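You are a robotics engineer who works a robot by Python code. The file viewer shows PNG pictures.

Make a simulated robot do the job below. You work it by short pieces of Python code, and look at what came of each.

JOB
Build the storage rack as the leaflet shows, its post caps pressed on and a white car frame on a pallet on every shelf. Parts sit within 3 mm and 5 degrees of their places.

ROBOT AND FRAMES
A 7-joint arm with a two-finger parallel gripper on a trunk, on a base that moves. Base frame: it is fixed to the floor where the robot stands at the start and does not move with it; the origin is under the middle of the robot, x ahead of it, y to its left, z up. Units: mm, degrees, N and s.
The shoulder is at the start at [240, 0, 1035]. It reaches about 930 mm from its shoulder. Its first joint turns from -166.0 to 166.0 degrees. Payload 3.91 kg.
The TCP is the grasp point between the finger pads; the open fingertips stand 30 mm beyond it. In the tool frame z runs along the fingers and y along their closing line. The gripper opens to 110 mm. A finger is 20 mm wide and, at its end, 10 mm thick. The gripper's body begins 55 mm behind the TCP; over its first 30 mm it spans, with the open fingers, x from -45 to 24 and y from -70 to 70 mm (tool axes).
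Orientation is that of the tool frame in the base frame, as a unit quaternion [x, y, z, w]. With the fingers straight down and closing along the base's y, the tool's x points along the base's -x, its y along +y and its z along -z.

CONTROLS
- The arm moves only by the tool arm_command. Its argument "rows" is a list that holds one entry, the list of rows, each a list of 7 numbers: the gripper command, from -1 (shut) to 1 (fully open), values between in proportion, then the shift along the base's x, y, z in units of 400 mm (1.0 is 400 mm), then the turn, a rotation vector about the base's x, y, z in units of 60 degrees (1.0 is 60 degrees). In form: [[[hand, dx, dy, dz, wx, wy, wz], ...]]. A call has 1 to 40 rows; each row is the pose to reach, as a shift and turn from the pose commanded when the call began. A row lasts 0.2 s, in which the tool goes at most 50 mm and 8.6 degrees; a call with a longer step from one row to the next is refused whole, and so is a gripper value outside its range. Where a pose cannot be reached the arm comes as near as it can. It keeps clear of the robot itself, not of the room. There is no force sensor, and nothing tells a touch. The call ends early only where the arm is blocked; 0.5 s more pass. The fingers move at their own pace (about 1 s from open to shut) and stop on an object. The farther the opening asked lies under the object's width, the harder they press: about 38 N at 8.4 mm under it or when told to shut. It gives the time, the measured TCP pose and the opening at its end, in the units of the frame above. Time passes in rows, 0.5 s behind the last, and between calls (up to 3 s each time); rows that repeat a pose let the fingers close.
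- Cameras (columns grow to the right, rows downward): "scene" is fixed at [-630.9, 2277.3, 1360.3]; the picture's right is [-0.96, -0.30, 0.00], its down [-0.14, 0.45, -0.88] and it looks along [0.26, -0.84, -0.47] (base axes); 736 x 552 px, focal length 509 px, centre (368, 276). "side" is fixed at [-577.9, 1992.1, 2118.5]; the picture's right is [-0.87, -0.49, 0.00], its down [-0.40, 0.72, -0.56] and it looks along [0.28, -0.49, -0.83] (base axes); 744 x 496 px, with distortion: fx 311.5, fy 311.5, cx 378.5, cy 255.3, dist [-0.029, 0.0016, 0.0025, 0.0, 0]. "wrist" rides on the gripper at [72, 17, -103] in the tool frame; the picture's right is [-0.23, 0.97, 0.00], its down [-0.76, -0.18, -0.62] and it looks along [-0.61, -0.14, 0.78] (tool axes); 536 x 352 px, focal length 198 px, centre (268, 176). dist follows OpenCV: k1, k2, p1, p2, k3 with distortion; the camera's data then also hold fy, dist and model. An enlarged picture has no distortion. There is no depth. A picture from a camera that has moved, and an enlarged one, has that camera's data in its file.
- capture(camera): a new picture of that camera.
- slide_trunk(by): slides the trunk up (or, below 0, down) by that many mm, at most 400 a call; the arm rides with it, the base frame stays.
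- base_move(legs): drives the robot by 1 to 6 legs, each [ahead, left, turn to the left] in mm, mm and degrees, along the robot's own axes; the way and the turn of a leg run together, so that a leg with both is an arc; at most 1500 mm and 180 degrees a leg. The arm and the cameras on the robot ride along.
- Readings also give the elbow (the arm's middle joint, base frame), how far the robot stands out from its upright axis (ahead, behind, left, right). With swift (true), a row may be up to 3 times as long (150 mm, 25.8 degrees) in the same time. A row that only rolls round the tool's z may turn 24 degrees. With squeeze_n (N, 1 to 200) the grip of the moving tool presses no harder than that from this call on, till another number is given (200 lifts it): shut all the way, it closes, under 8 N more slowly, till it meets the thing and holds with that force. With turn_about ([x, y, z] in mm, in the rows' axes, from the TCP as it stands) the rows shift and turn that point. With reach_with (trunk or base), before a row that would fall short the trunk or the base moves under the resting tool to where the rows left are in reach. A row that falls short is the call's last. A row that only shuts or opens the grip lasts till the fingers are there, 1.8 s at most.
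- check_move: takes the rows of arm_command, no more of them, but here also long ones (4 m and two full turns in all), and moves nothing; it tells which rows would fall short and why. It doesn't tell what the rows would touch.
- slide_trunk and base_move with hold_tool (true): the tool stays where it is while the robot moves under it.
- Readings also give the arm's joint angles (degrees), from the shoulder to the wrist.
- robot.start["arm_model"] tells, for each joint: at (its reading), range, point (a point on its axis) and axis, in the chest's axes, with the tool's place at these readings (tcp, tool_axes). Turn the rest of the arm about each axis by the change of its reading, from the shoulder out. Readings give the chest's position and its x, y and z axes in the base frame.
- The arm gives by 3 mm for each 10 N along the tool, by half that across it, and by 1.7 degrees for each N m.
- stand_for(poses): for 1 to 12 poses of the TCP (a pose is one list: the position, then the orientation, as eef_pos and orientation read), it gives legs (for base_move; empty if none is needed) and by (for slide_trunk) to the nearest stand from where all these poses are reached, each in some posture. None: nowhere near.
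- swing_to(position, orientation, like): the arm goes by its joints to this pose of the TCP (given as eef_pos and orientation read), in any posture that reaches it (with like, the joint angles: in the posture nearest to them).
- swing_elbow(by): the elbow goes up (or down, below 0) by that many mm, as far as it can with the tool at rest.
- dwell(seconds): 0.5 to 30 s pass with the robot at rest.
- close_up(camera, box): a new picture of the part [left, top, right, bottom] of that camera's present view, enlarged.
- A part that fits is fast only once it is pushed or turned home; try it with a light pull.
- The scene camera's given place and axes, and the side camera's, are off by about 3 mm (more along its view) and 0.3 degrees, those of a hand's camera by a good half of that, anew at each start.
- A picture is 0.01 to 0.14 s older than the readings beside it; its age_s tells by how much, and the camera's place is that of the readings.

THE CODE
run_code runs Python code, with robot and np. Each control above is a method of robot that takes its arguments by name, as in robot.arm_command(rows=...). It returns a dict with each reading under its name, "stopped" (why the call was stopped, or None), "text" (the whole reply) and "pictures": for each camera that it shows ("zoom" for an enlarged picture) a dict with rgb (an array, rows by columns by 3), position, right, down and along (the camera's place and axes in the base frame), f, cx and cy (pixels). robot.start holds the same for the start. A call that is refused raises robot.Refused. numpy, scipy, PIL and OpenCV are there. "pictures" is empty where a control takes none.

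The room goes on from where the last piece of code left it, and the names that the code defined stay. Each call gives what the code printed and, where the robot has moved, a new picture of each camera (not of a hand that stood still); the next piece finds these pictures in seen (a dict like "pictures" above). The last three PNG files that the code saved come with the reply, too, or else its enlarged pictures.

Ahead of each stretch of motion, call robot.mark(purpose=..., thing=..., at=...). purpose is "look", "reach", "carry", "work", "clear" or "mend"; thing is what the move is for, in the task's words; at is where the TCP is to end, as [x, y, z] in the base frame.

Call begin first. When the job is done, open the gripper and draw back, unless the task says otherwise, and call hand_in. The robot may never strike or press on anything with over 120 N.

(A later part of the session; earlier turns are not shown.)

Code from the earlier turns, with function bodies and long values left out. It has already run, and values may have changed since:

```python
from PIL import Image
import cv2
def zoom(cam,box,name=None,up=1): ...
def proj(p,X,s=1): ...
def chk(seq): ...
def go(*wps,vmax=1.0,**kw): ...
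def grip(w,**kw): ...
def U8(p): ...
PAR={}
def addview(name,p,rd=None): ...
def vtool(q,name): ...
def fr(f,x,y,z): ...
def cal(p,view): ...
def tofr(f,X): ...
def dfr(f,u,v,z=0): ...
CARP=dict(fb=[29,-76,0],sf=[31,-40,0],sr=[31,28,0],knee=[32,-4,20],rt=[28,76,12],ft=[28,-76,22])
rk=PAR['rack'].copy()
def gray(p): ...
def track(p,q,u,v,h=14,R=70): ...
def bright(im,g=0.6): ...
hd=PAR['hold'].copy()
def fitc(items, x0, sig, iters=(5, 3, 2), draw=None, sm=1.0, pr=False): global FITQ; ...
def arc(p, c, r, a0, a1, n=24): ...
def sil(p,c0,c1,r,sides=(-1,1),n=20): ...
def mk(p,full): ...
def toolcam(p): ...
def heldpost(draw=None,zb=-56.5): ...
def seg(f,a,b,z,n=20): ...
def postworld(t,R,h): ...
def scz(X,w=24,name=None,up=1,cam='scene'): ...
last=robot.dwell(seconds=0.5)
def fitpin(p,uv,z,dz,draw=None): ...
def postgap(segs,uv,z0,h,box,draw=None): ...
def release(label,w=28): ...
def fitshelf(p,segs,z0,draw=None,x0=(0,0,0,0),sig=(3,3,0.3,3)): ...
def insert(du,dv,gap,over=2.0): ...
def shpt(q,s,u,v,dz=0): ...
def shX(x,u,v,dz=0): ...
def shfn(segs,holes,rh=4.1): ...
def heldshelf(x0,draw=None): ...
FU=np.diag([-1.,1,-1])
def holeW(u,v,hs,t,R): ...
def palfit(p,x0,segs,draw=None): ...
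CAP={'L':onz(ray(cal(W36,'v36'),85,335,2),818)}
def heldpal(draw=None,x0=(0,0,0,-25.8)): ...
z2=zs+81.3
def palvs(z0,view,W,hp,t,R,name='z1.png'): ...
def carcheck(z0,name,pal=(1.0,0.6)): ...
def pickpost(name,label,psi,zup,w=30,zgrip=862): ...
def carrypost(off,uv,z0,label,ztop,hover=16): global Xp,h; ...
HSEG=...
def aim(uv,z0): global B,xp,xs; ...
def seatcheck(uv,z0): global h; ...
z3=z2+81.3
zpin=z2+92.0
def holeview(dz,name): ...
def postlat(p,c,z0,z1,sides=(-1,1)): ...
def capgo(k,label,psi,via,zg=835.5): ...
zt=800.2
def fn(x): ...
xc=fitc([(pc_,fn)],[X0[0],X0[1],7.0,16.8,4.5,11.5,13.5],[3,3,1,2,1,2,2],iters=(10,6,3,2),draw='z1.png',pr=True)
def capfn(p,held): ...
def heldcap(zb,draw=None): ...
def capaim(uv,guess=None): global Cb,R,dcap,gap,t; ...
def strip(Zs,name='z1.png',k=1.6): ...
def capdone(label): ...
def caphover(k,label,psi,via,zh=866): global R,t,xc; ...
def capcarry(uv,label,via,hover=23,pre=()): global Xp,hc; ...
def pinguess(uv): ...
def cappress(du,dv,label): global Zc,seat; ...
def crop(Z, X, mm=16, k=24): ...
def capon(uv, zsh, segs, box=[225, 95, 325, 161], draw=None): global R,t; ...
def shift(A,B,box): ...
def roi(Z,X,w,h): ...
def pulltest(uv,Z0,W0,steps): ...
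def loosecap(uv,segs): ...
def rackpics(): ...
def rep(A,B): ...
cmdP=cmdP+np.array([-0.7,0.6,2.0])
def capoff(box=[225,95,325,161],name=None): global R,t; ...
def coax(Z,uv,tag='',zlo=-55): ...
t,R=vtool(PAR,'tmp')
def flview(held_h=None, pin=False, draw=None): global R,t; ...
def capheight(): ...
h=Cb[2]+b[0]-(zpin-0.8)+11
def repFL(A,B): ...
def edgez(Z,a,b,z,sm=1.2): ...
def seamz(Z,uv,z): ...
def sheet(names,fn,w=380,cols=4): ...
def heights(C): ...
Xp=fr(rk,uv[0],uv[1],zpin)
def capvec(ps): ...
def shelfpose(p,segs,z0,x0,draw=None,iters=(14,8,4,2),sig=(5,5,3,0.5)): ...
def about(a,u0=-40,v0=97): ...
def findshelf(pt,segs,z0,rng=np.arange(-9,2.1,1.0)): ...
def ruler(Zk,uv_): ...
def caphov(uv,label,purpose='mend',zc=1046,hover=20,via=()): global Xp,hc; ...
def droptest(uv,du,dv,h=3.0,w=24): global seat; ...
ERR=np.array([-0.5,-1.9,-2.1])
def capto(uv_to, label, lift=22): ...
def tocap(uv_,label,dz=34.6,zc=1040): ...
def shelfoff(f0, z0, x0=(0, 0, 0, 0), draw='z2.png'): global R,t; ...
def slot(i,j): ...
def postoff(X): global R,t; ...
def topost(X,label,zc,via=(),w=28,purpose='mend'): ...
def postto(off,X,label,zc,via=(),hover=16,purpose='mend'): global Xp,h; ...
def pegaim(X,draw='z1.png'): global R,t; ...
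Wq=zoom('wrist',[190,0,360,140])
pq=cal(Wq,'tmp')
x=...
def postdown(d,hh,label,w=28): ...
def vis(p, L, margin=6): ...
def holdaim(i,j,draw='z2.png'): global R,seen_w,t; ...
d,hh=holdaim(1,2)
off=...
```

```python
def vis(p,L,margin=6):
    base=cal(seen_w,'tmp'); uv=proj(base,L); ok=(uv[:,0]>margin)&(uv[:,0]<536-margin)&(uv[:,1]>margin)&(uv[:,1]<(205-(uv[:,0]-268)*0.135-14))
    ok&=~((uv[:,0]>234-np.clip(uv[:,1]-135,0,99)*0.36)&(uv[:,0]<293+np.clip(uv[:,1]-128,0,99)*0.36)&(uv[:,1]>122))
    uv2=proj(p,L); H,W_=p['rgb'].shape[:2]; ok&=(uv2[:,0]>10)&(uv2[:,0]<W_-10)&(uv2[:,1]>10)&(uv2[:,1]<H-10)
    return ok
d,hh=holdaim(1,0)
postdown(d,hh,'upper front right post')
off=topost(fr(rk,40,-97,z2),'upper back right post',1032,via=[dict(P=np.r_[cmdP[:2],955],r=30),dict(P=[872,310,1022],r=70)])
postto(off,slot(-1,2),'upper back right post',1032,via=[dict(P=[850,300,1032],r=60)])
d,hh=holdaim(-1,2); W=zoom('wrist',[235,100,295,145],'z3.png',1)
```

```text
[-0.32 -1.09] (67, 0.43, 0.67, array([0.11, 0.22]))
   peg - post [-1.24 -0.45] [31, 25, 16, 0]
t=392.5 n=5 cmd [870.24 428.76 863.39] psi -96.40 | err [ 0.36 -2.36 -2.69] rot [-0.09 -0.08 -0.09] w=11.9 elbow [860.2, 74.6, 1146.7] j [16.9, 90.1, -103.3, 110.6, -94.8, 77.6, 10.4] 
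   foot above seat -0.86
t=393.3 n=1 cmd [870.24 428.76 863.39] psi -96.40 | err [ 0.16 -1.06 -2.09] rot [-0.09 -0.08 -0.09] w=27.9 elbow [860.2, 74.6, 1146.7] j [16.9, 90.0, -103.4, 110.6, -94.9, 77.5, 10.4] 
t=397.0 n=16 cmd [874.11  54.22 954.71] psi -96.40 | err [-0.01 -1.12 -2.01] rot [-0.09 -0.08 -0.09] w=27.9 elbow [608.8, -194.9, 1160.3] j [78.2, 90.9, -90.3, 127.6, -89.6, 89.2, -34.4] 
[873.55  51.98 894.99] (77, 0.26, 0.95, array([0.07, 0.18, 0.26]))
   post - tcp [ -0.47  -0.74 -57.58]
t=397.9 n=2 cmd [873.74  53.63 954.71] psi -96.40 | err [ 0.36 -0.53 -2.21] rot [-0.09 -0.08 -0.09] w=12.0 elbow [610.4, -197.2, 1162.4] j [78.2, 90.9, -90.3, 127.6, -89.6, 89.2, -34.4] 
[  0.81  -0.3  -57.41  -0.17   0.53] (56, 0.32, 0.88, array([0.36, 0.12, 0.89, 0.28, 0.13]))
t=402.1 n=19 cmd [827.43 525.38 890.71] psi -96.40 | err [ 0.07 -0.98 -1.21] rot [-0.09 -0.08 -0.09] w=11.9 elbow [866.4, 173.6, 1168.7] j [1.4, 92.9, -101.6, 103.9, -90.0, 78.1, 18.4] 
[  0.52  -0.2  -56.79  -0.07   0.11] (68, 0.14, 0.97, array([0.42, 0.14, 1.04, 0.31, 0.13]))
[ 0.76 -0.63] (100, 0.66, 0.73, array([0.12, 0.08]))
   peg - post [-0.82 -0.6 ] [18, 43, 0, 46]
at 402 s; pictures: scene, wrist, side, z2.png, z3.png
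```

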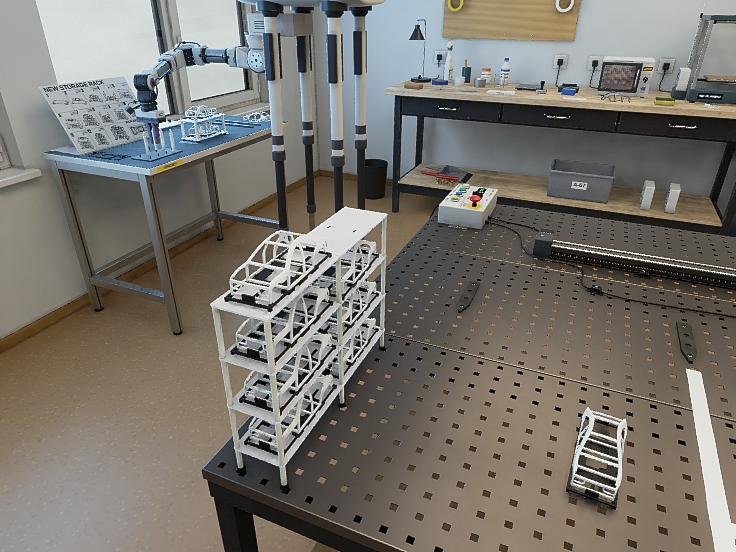

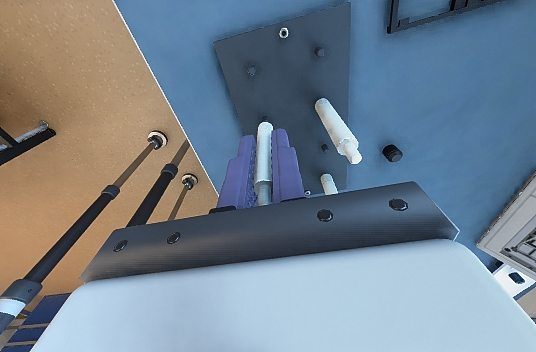

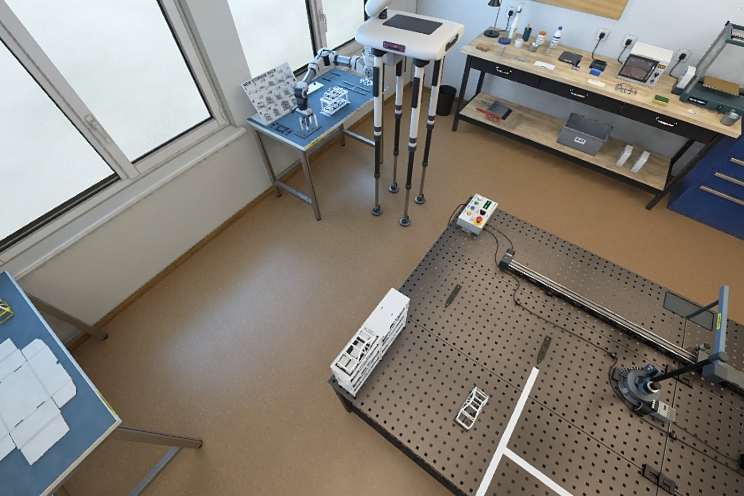

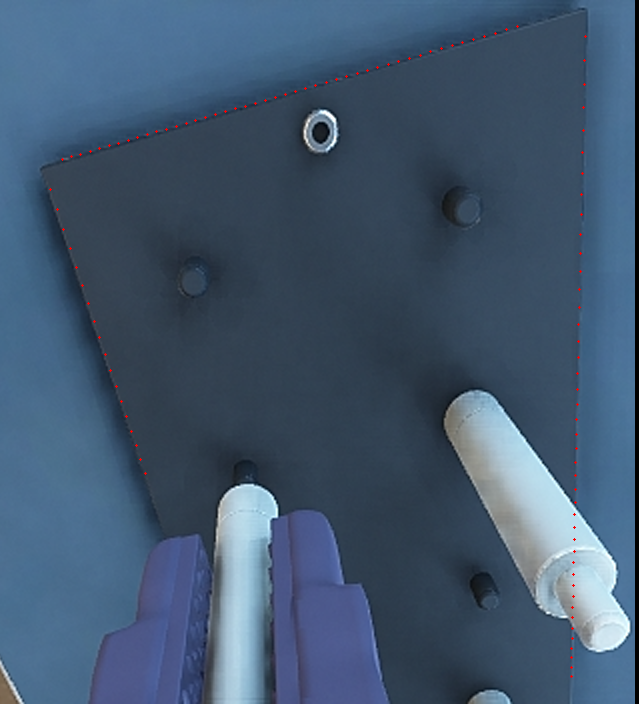

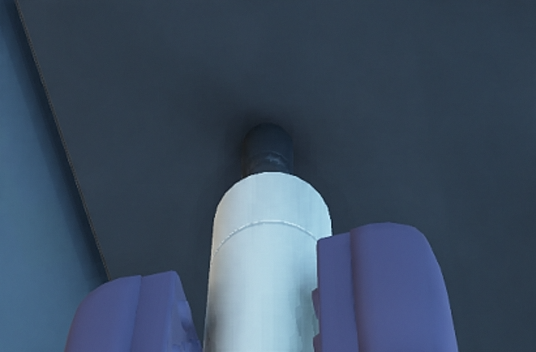

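```python
postdown(d+[0.3,0],hh,'upper back right post')
CAP['L']=np.array([945.4,438.5,816.7])
caphover('L','fourth post cap',-156.4,[dict(P=np.r_[cmdP[:2],945],r=15,v=0.8),dict(P=[945.4,438.5,945],psi=-156.4,w=30,r=20)])
S=scz(np.array([900,450,870]),45,'z2.png',1.5,cam='side')
```

```text
t=403.4 n=5 cmd [826.91 524.78 862.99] psi -96.40 | err [-1.31 -1.08 -0.49] rot [-0.09 -0.08 -0.09] w=11.9 elbow [865.8, 179.1, 1153.0] j [1.1, 90.9, -104.1, 103.3, -92.4, 76.2, 18.6] 
   foot above seat 0.71
t=404.2 n=1 cmd [826.91 524.78 862.99] psi -96.40 | err [-0.31 -1.48 -1.59] rot [-0.09 -0.08 -0.09] w=28.0 elbow [866.9, 174.6, 1155.4] j [1.1, 90.9, -104.2, 103.3, -92.5, 76.1, 18.7] 
t=407.4 n=14 cmd [945.4 438.5 866. ] psi -156.40 | err [-1.  -1.5 -2.1] rot [-0.25  0.07  0.05] w=29.0 elbow [864.5, 97.3, 1162.1] j [13.2, 92.5, -104.8, 96.2, -89.0, 75.2, 58.7] 
[943.97 437.81 799.4 ] (92, 0.4, 0.8, array([0.19, 0.05, 0.42]))
cap - tcp [  0.33   0.67 -64.16]
at 407 s; pictures: scene, wrist, side, z1.png, z2.png
```

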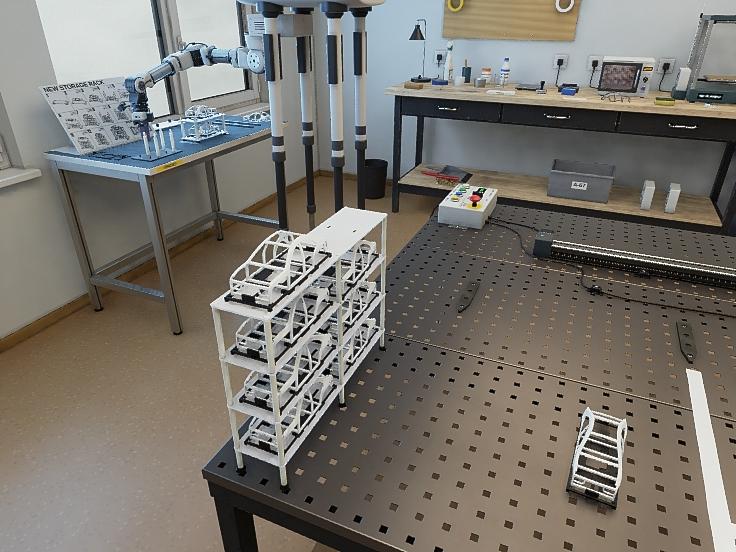

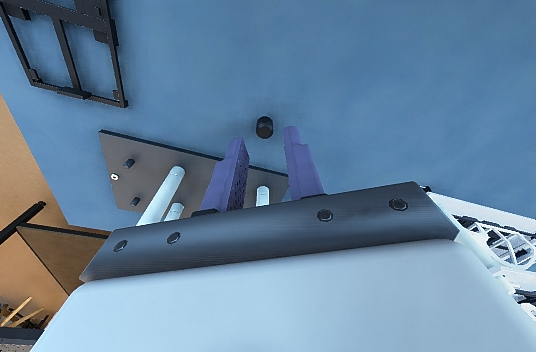

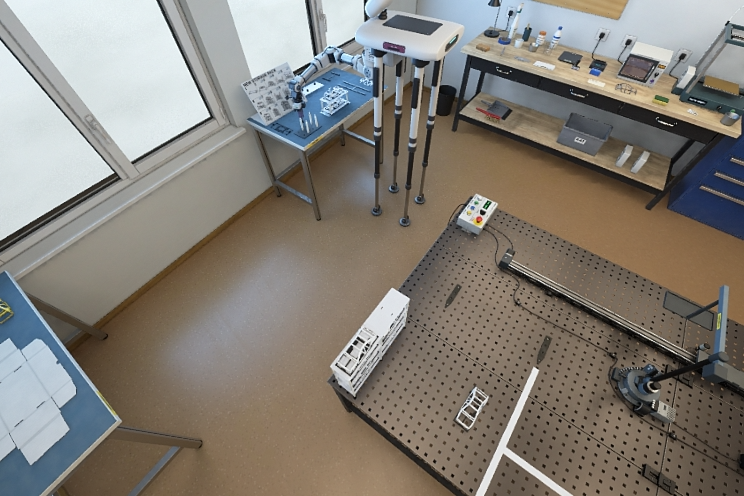

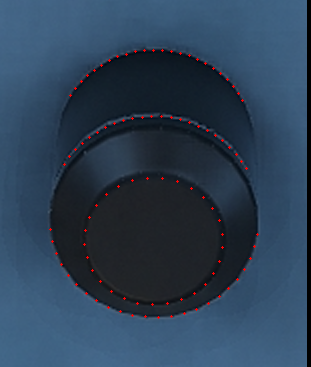

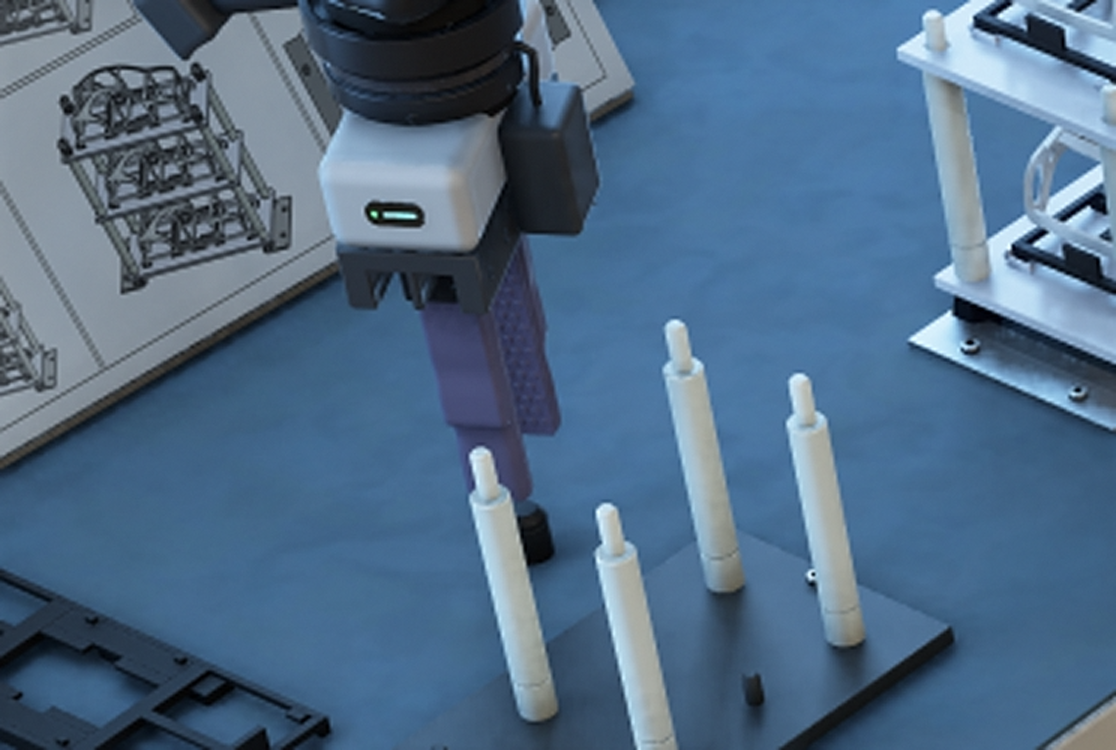

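```python
Z3,ZPIN=z3,zpin
d=np.r_[xc[:2]-t[:2],xc[2]+35-t[2]]; P0=cmdP+d
go(dict(P=P0+[0,0,14],v=0.35,r=4),dict(P=P0+[0,0,4],v=0.25,r=1),dict(P=P0,v=0.1))
grip(0,squeeze_n=38); assert 12.5<last['gripper_width']<15.6
hc=heldcap(-35)
z3,zpin=z2,z2+10.7
uv=(40,97); Xp=fr(rk,uv[0],uv[1],zpin); hov=Xp+dfr(rk,-hc[1],hc[0],20-hc[2])-ERR
robot.mark(purpose='mend',thing='lower back left post',at=[float(Xp[0]),float(Xp[1]),float(z3-hc[2]+3)])
go(dict(P=np.r_[cmdP[:2],935],r=25),dict(P=np.r_[hov[:2],hov[2]+14],psi=-96.4,r=8),dict(P=hov,v=0.1))
hc=heldcap(hc[2]); Z=capaim(uv,pinguess(uv))
```

```text
t=408.4 n=3 cmd [945.73 439.17 836.84] psi -156.40 | err [-1.43 -2.87 -1.44] rot [-0.11 -0.02  0.05] w=29.0 elbow [861.8, 101.7, 1145.1] j [12.6, 90.3, -107.0, 94.9, -91.1, 73.2, 58.5] 
t=409.2 n=1 cmd [945.73 439.17 836.84] psi -156.40 | err [-1.43 -2.57 -1.54] rot [-0.11 -0.02  0.05] w=13.6 elbow [861.8, 101.7, 1145.1] j [12.5, 90.3, -107.0, 94.9, -91.1, 73.2, 58.6] 
[ -0.51   0.05 -35.04] (76, 0.42, 0.84, array([0.08, 0.04, 0.16]))
t=412.2 n=13 cmd [895.64 246.51 964.44] psi -96.40 | err [-0.74 -1.51 -2.14] rot [-0.16  0.01  0.08] w=13.6 elbow [769.7, -90.9, 1214.9] j [47.5, 99.2, -93.3, 123.5, -84.1, 82.4, -8.5] 
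[ -0.47  -0.01 -35.06] (75, 0.42, 0.8, array([0.08, 0.04, 0.15]))
scene [-0.11  0.2 ] (24, 0.42, 0.83) [ 0.   -0.73] (14, 0.08, 1.0) gap 19.39 pin [ 0.08 -0.21] (35, 0.24, 0.8) pin-cap [-0.67 -0.2 ]
at 412 s; pictures: scene, wrist, side, z1.png
```

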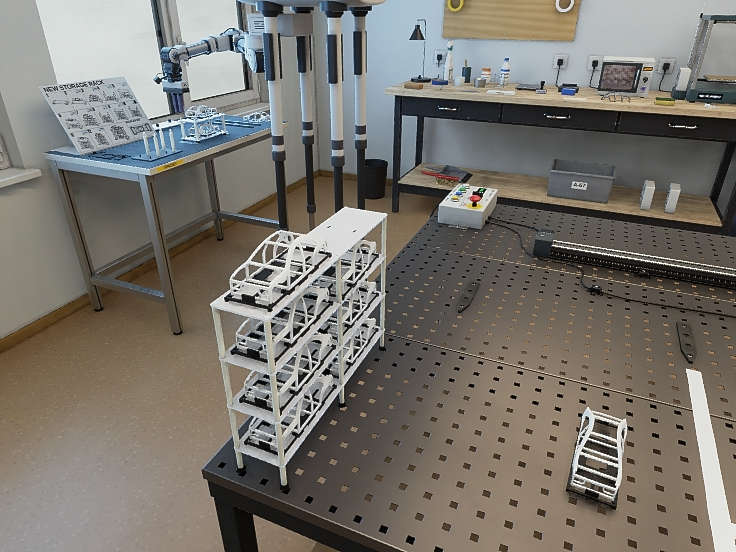

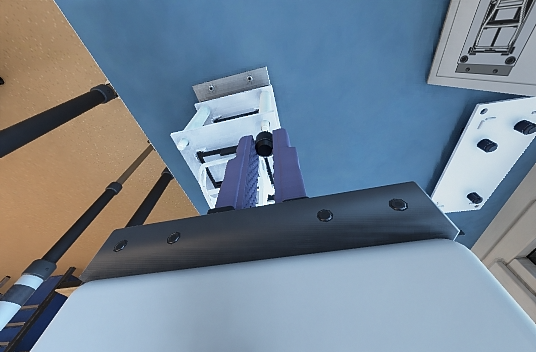

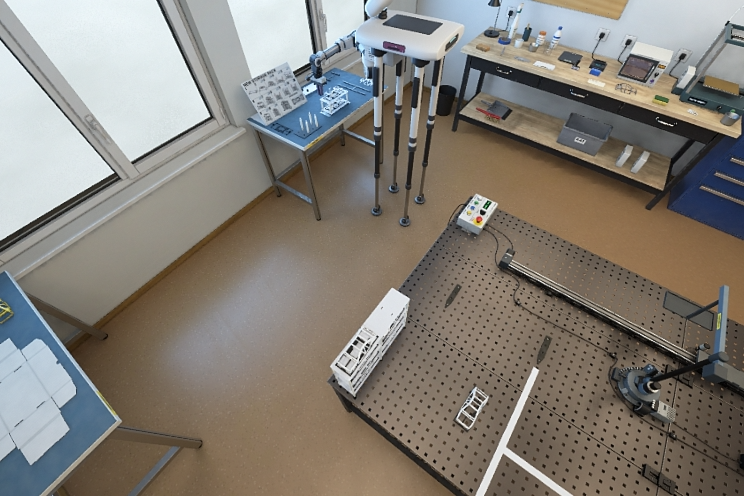

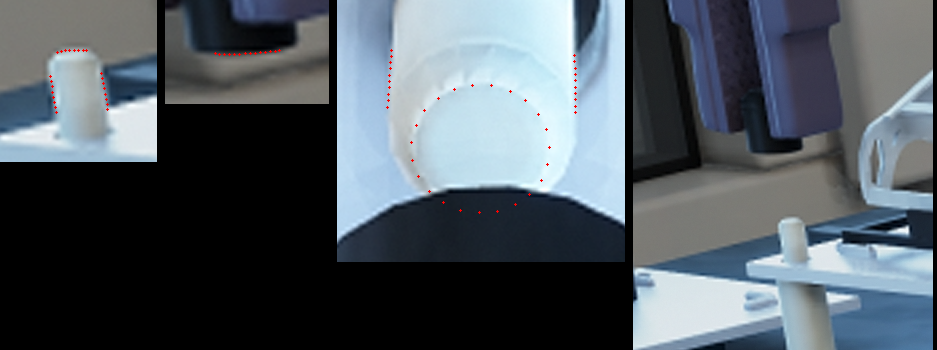

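```python
Z=zoom('side',[330,130,570,290]); Image.fromarray(U8(Z)).save('z1.png')
```

```text
at 412 s; pictures: z1.png
```

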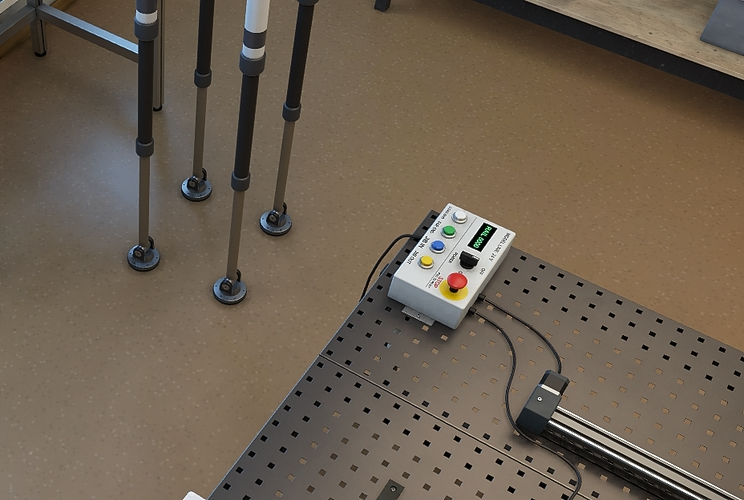

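```python
A=scz(np.array([930,150,860.]),170,cam='side'); B_=scz(np.array([930,150,860.]),200)
Image.fromarray(U8(A)).save('z1.png'); Image.fromarray(U8(B_)).save('z2.png')
Image.fromarray(cv2.resize(np.asarray(robot.capture(camera='wrist')['pictures']['wrist']['rgb']).astype(np.uint8),None,fx=2,fy=2)).save('z3.png')
```

```text
at 412 s; pictures: z1.png, z2.png, z3.png
```

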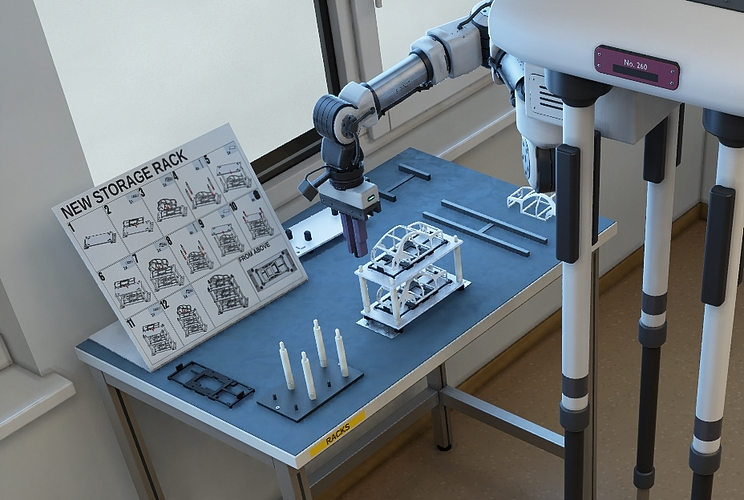

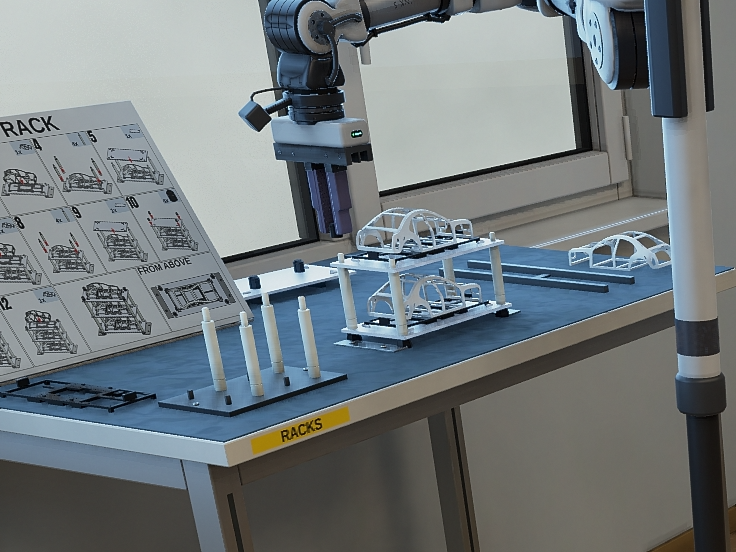

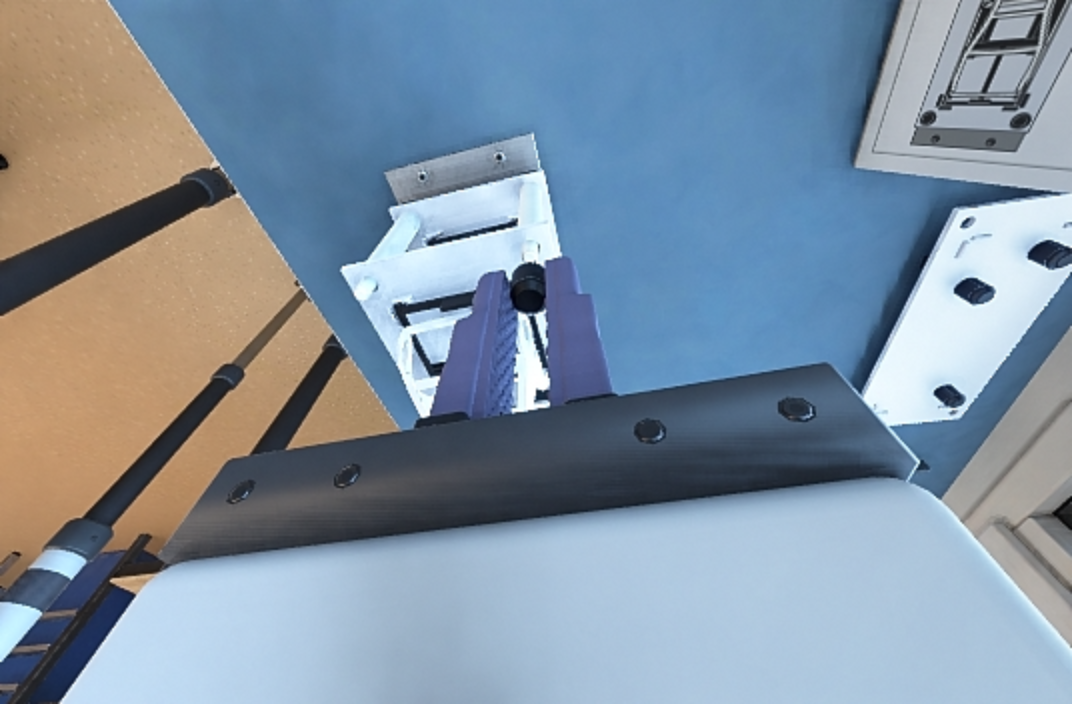

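```python
print(CARP)
for k in PAR:
    if 'car' in k.lower() or k.startswith('c'): print(k,PAR[k])
W=zoom('wrist',[190,100,330,200],'z1.png')
```

```text
{'fb': [29, -76, 0], 'sf': [31, -40, 0], 'sr': [31, 28, 0], 'knee': [32, -4, 20], 'rt': [28, 76, 12], 'ft': [28, -76, 22]}
carA [1026.87  238.89  -13.92]
c_fb [ 29.25 -77.7   -0.09]
c_sf [ 31.68 -40.    -0.11]
c_sr [31.8  26.21 -0.01]
c_knee [30.29  3.6  29.  ]
c_rt [27.8  73.46 19.86]
c_ft [ 28.51 -78.4   20.29]
carB [ 987.72 -306.76   83.09]
carC [ 801.22 -294.72   86.43]
at 412 s; pictures: z1.png
```

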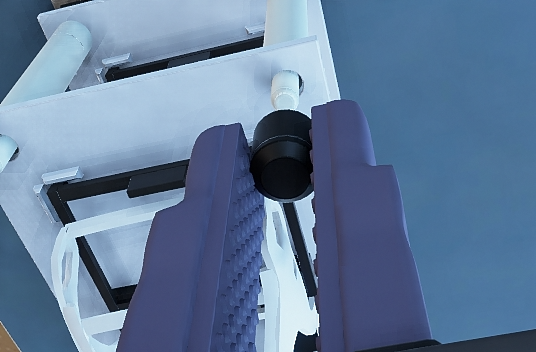

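```python
robot.mark(purpose='mend',thing='post cap, tried loosely on the lower back-left post',at=[float(Xp[0]),float(Xp[1]),float(z3-hc[2]+3)])
droptest((40,97),-0.6,-0.15)
```

```text
t=413.7 n=5 cmd [895.03 246.43 936.87] psi -96.40 | err [-0.63 -2.43 -1.97] rot [-0.16  0.01  0.08] w=13.6 elbow [774.7, -91.2, 1199.6] j [47.0, 97.4, -96.7, 123.7, -87.5, 80.5, -7.8] 
t=414.2 n=1 cmd [895.03 246.43 936.87] psi -96.40 | err [-0.63 -2.43 -2.17] rot [-0.16  0.01  0.08] w=23.6 elbow [774.7, -91.2, 1199.6] j [47.0, 97.4, -96.8, 123.7, -87.6, 80.4, -7.8]
at 414 s; pictures: scene, wrist, side, z1.png
```

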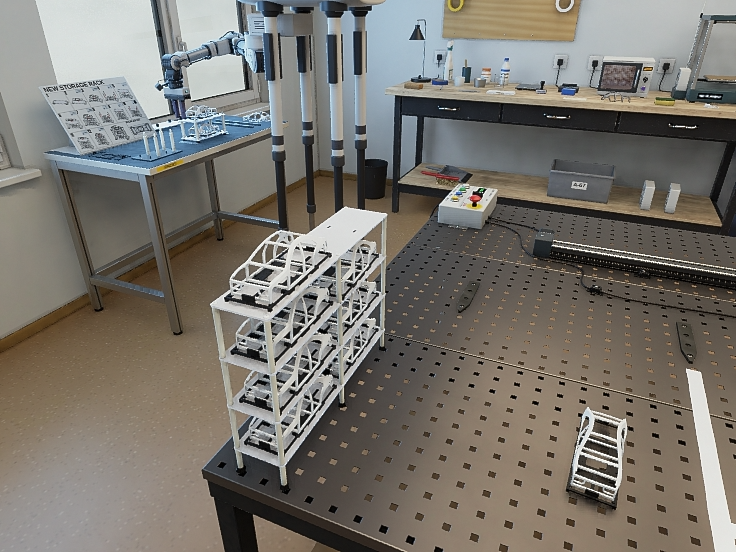

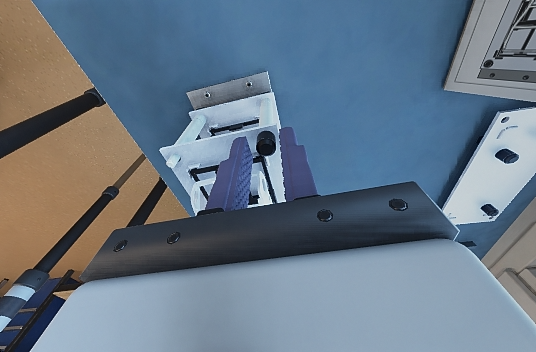

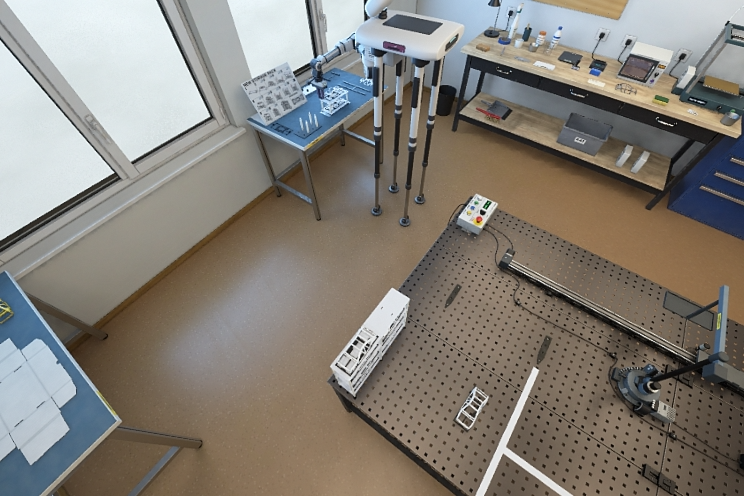

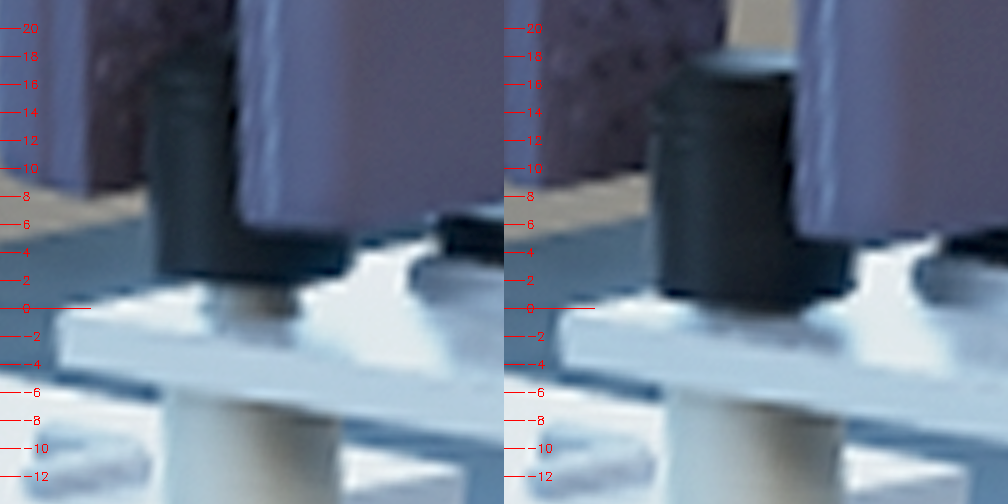

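```python
robot.mark(purpose='mend',thing='post cap',at=[float(cmdP[0]),float(cmdP[1]),float(cmdP[2])])
grip(0,squeeze_n=38); assert 12.5<last['gripper_width']<15.6
hc=heldcap(-36.4); print(hc)
Zq=caphov((40,-97),'post cap, tried loosely on the lower back-right post',zc=1006)
```

```text
t=414.8 n=1 cmd [895.03 246.43 936.87] psi -96.40 | err [-0.63 -2.43 -2.17] rot [-0.16  0.01  0.08] w=13.4 elbow [774.7, -91.2, 1199.6] j [47.0, 97.4, -96.8, 123.7, -87.6, 80.4, -7.8] 
[ -0.11   0.02 -36.44] (79, 0.47, 0.77, array([0.08, 0.05, 0.16]))
[ -0.11   0.02 -36.44]
t=419.3 n=20 cmd [874.07  54.12 965.84] psi -96.40 | err [ 0.13  0.38 -1.44] rot [-0.16  0.01  0.08] w=13.4 elbow [612.9, -192.5, 1199.5] j [78.0, 97.0, -91.6, 127.6, -85.5, 84.6, -34.6] 
[ -0.03   0.01 -36.6 ] (79, 0.33, 0.73, array([0.15, 0.06, 0.3 ]))
scene [-0.15  0.22] (23, 0.39, 0.87) [ 0.   -1.16] (14, 0.25, 0.86) gap 18.88 pin [0.56 1.98] (34, 1.61, 0.44) pin-cap [-0.22  0.65]
at 419 s; pictures: scene, wrist, side, z1.png
```

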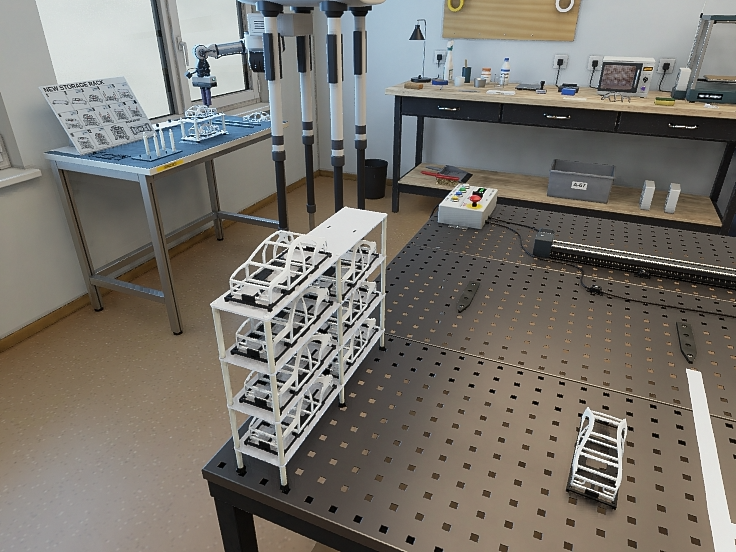

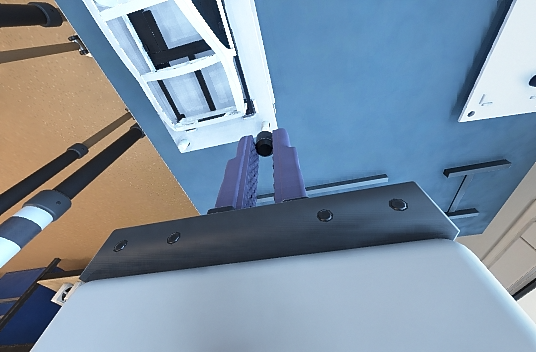

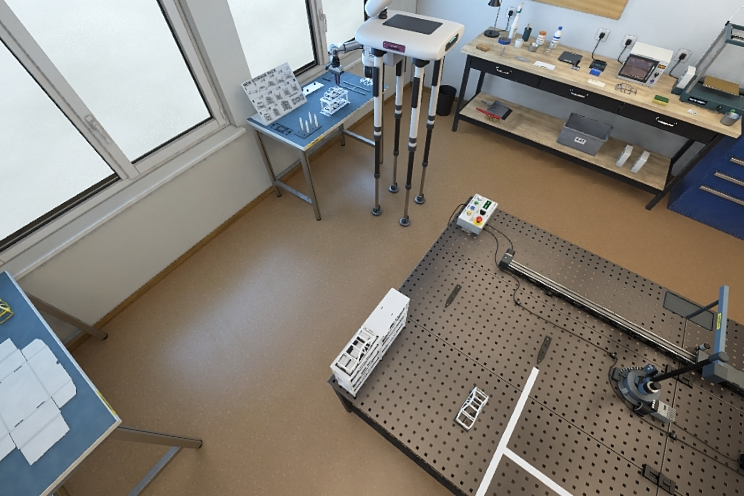

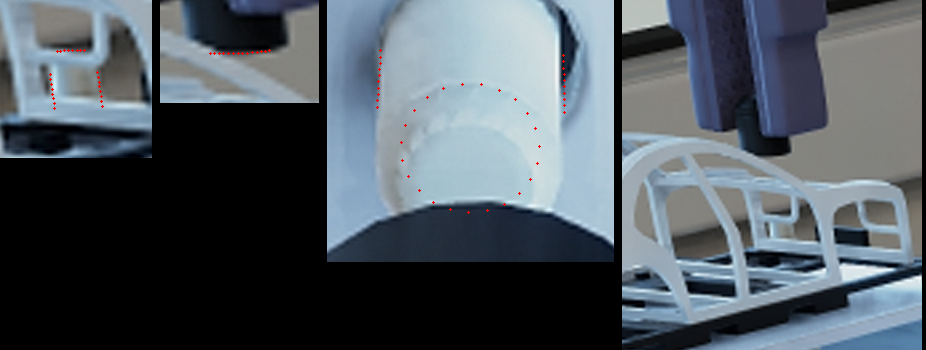

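```python
uv=(40,-97)
Wp=zoom('wrist',[245,108,285,138]); addview('tmp',Wp,last); t,R=vtool(PAR,'tmp'); p=cal(Wp,'tmp'); Cb=t+R@FU@hc[:3]; print(t,Cb,tofr(rk,Cb))
for zp_ in (zpin,zpin+0.8):
  for g in ([0.5,1.0],[0.5,0.0]):
    x=fitc([(p,lambda x:[arc(p,fr(rk,uv[0]+x[0],uv[1]+x[1],zp_),2.3,100,260,24)]+sil(p,fr(rk,uv[0]+x[0],uv[1]+x[1],zp_-8),fr(rk,uv[0]+x[0],uv[1]+x[1],zp_-3),3.5,n=10))],g,[3,3],iters=(8,5,3),sm=1.5,draw='z2.png')
    print(zp_,g,x,FITQ[:3],'pin-cap',np.array(uv)+x-tofr(rk,Cb)[:2])
Image.fromarray(U8(Wp)).save('z1.png')
print(HSEG[uv])
```

```text
[874.51  53.61 964.17] [874.53  53.56 927.57] [ 40.78 -95.67 927.57]
907.3062571890885 [0.5, 1.0] [0.26 1.02] (34, 0.71, 0.74) pin-cap [-0.53 -0.31]
907.3062571890885 [0.5, 0.0] [-0.16 -0.46] (24, 0.38, 0.92) pin-cap [-0.94 -1.79]
908.1062571890884 [0.5, 1.0] [-0.05 -0.05] (24, 0.24, 0.96) pin-cap [-0.83 -1.38]
908.1062571890884 [0.5, 0.0] [-0.02  0.04] (25, 0.25, 0.88) pin-cap [-0.8  -1.29]
([((50, -50), (50, -100)), ((-48, -107.1), (18, -107.1)), ((-50, -80), (-50, -102))], [170, 50, 350, 190])
at 419 s; pictures: z2.png, z1.png
```

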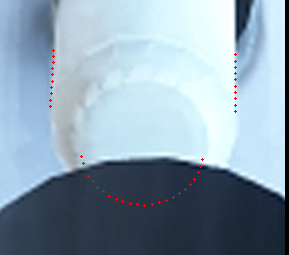

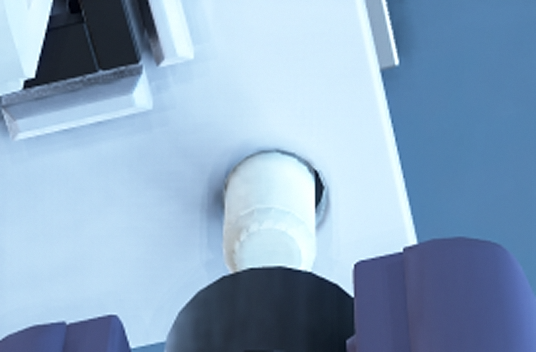

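```python
def pinfn(p,uv,zp_):
    def fn(x):
        c=lambda z:fr(rk,uv[0]+x[0],uv[1]+x[1],zp_+z+x[2])
        return [arc(p,c(0),2.35,-80,80,24)]+sil(p,c(-8),c(-3),3.5,n=10)+[arc(p,c(-10.7),3.5,-50,50,10)]
    return fn
for g in ([0.2,0.6,0],[0.2,1.0,0],[0,0.2,0]):
    x=fitc([(p,pinfn(p,uv,zpin))],g,[3,3,0.01],iters=(8,5,3),sm=1.5,draw='z2.png')
    print(g,x,FITQ[:3],'pin-cap',np.array(uv)+x[:2]-tofr(rk,Cb)[:2])
segs,box=HSEG[uv]; Wq=zoom('wrist',box); xs=fitshelf(cal(Wq,'tmp'),segs,z2,draw='z3.png',sig=(3,3,0.3,0.5)); print(xs, np.array(uv)+xs[:2]-tofr(rk,Cb)[:2])
```

```text
[0.2, 0.6, 0] [-0.01  0.03  0.  ] (47, 0.35, 0.79) pin-cap [-0.79 -1.3 ]
[0.2, 1.0, 0] [-0.01  0.03  0.  ] (47, 0.39, 0.77) pin-cap [-0.79 -1.3 ]
[0, 0.2, 0] [-0.01  0.03  0.  ] (47, 0.34, 0.79) pin-cap [-0.79 -1.3 ]
[0.37 0.27 0.08 0.92] (58, 0.17, 0.98, array([0.26, 0.19, 0.19, 0.25]))
[0.37 0.27 0.08 0.92] [-0.41 -1.06]
at 419 s; pictures: z2.png, z3.png
```

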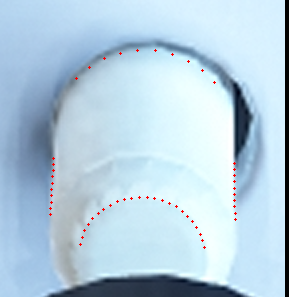

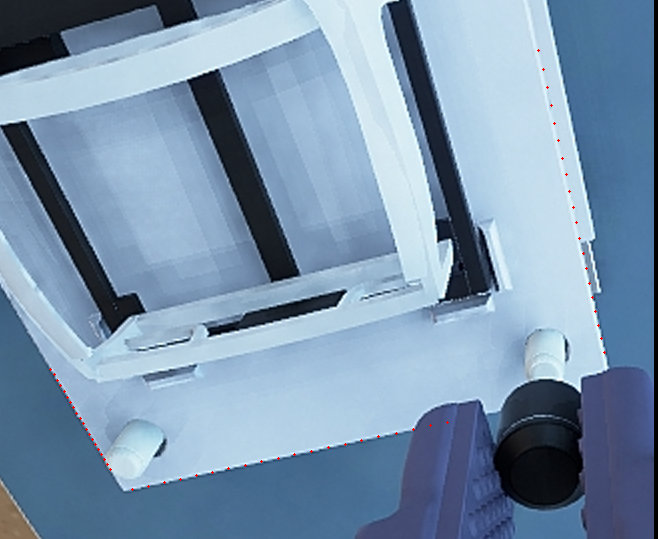

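```python
robot.mark(purpose='mend',thing='post cap, tried loosely on the lower back-right post',at=[float(Xp[0]),float(Xp[1]),float(z3-hc[2]+3)])
P1=cmdP+dfr(rk,-0.7,-1.0); seat=np.r_[P1[:2],z3-hc[2]+2.2]
go(dict(P=P1+[0,0,-13],v=0.25,r=2),dict(P=seat+[0,0,3.0],v=0.09))
Zc=[scz(Xp+[0,0,-5],20)]; Sd=[scz(Xp+[0,0,-5],14,cam='side')]; Wd_=[zoom('wrist',[235,115,295,165])]; h_a=heldcap(hc[2])
grip(24); Zc.append(scz(Xp+[0,0,-5],20)); Sd.append(scz(Xp+[0,0,-5],14,cam='side')); Wd_.append(zoom('wrist',[235,115,295,165]))
Image.fromarray(bright(np.hstack([ruler(Zc[0],uv),ruler(Zc[1],uv)]),0.8)).save('z1.png')
Image.fromarray(bright(np.hstack([U8(w) for w in Wd_]),0.8)).save('z2.png')
```

```text
t=420.5 n=5 cmd [873.27  53.2  938.41] psi -96.40 | err [-1.47 -1.2  -2.41] rot [-0.08  0.09  0.08] w=13.4 elbow [611.3, -190.4, 1186.9] j [78.0, 95.2, -95.4, 127.7, -89.2, 82.7, -34.4] 
[ -0.03   0.01 -36.63] (77, 0.4, 0.7, array([0.08, 0.04, 0.15]))
t=421.3 n=1 cmd [873.27  53.2  938.41] psi -96.40 | err [-1.37 -1.1  -2.41] rot [-0.08  0.09  0.08] w=23.6 elbow [611.3, -190.4, 1186.9] j [78.0, 95.2, -95.3, 127.7, -89.2, 82.7, -34.4]
at 421 s; pictures: scene, wrist, side, z1.png, z2.png
```

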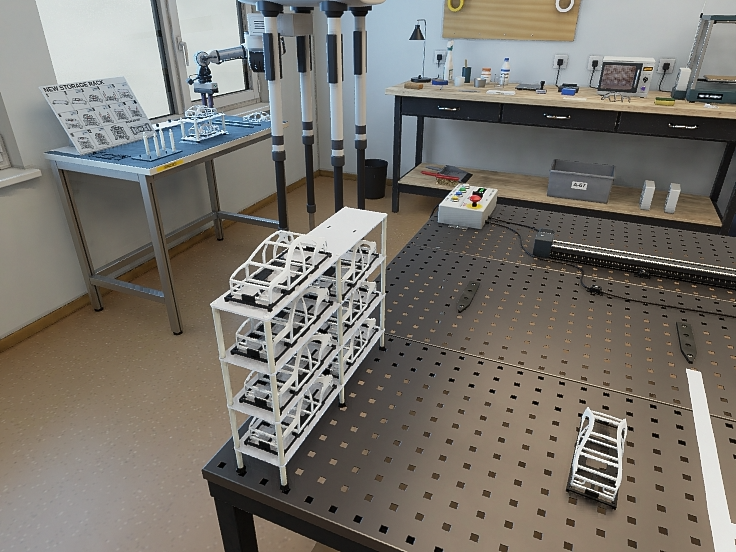

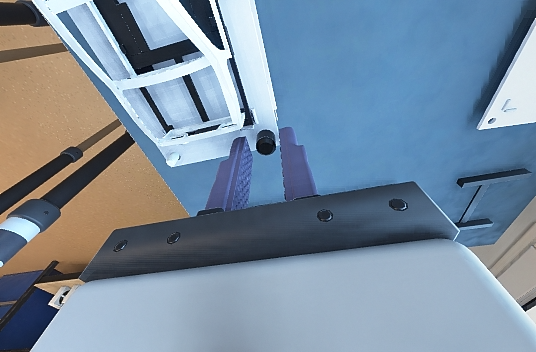

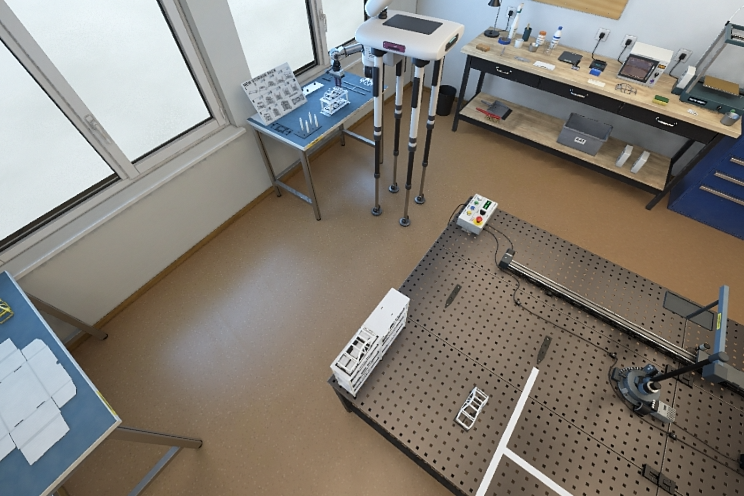

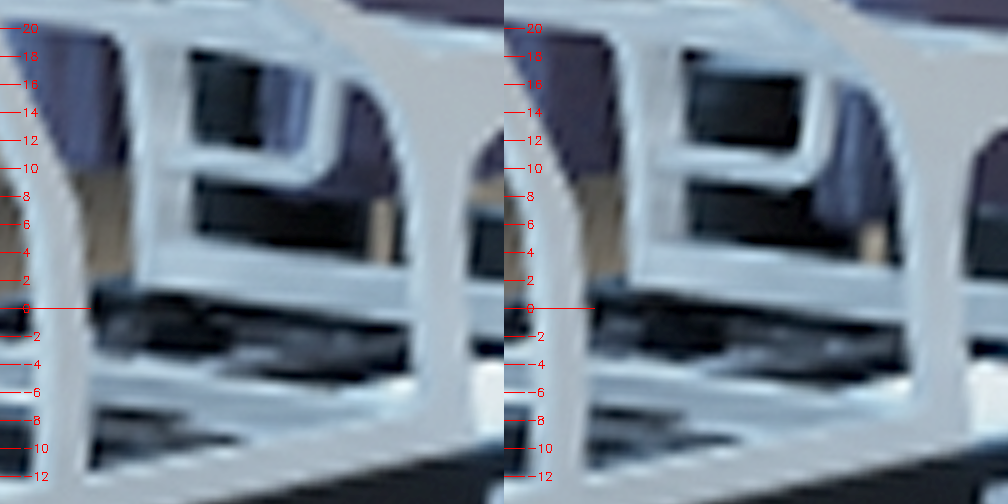

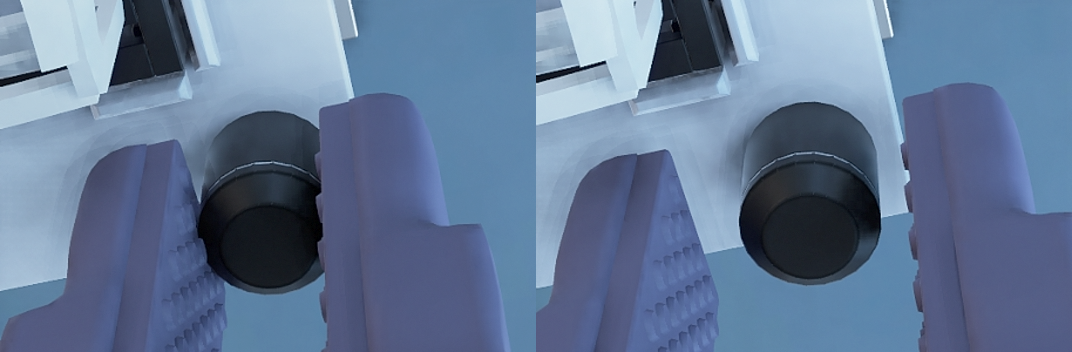

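```python
p=toolcam(zoom('wrist',[235,115,295,165]))
hh_=fitc([(p,capfn(p,True))],[0,0,-38.2],[3,1,3],iters=(10,6,3,2),draw='z2.png',pr=True)
Wq=zoom('wrist',HSEG[uv][1]); addview('tmp',Wq,last); t,R=vtool(PAR,'tmp'); xs=fitshelf(cal(Wq,'tmp'),HSEG[uv][0],z2,draw='z3.png',sig=(3,3,0.3,0.5))
print(t,tofr(rk,t+R@FU@hh_[:3]),z2+xs[3])
acc=[]
for k in range(8):
    Zk=scz(Xp+[0,0,-5],20); acc.append(ruler(Zk,uv).astype(float))
Image.fromarray(bright(np.mean(acc,0).astype(np.uint8),0.7)).save('z1.png')
```

```text
[ -0.58   0.63 -37.44] (81, 0.45, 0.65, array([0.15, 0.05, 0.29]))
[0.01 0.34 0.08 0.02] (50, 0.22, 0.88, array([0.29, 0.2 , 0.21, 0.22]))
[872.47  51.81 935.51] [ 39.55 -97.12 898.07] 896.6229059735048
at 421 s; pictures: z2.png, z3.png, z1.png
```

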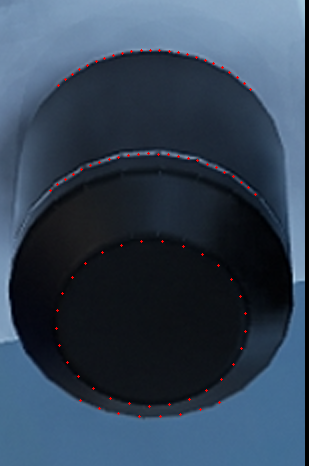

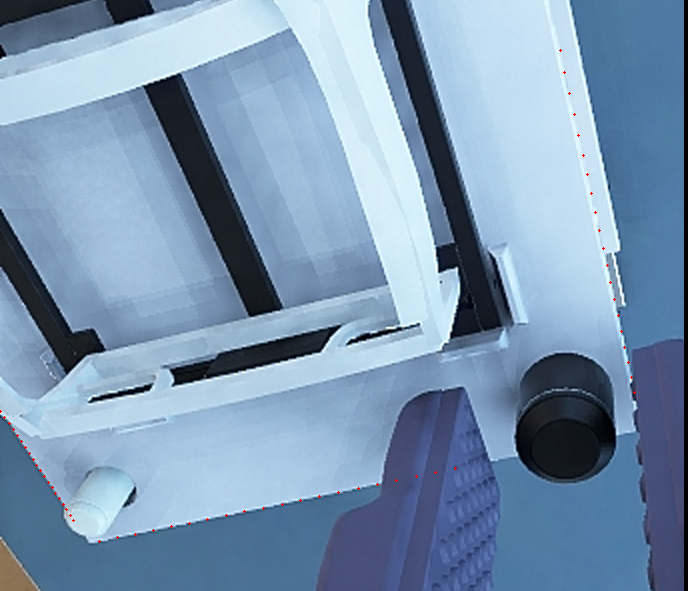

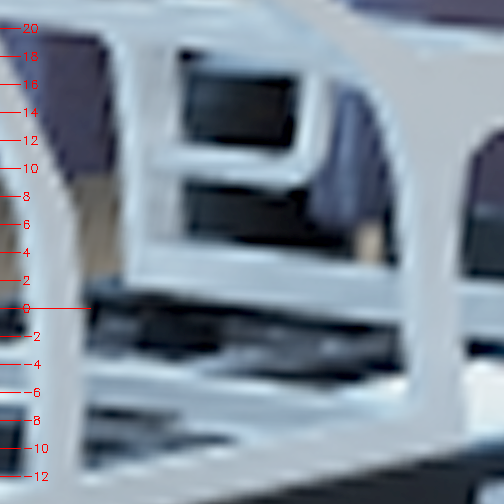

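```python
z3,zpin=Z3,ZPIN
CAPL=np.array([985.,130.,zt])
robot.mark(purpose='mend',thing='post cap, set aside on the table',at=[985.0,130.0,float(zt+37.5)])
grip(0,squeeze_n=38); assert 12.5<last['gripper_width']<15.6
hc=heldcap(-37.5); print(hc)
Pt=CAPL+[0,0,-hc[2]]-ERR
print(chk([(Pt,-96.4)]))
go(dict(P=cmdP+[0,0,10],v=0.2,r=2),dict(P=cmdP+[0,0,24],v=0.4,r=8),dict(P=np.r_[Pt[0],Pt[1]-20,cmdP[2]+24],r=35),dict(P=Pt+[0,0,25],r=10,v=0.8),dict(P=Pt+[0,0,5],v=0.35,r=2),dict(P=Pt,v=0.1))
print(last['eef_pos'][2]+hc[2]-zt)
Image.fromarray(U8(scz(CAPL+[0,0,10],30))).save('z1.png')
```

```text
t=421.9 n=1 cmd [873.27  53.2  938.41] psi -96.40 | err [-1.37 -1.1  -2.41] rot [-0.08  0.09  0.08] w=13.7 elbow [611.3, -190.4, 1186.9] j [78.0, 95.2, -95.3, 127.7, -89.2, 82.7, -34.4] 
[ -0.61  -0.04 -37.49] (77, 0.47, 0.66, array([0.07, 0.05, 0.13]))
[ -0.61  -0.04 -37.49]
every row is in reach
t=424.3 n=10 cmd [985.5  131.9  839.79] psi -96.40 | err [-0.5  -1.1  -3.09] rot [-0.08  0.09 -0.09] w=13.7 elbow [743.6, -122.4, 1127.5] j [54.0, 87.6, -104.5, 105.1, -96.4, 76.8, -31.6] 
-0.9933126209876946
at 424 s; pictures: scene, wrist, side, z1.png
```

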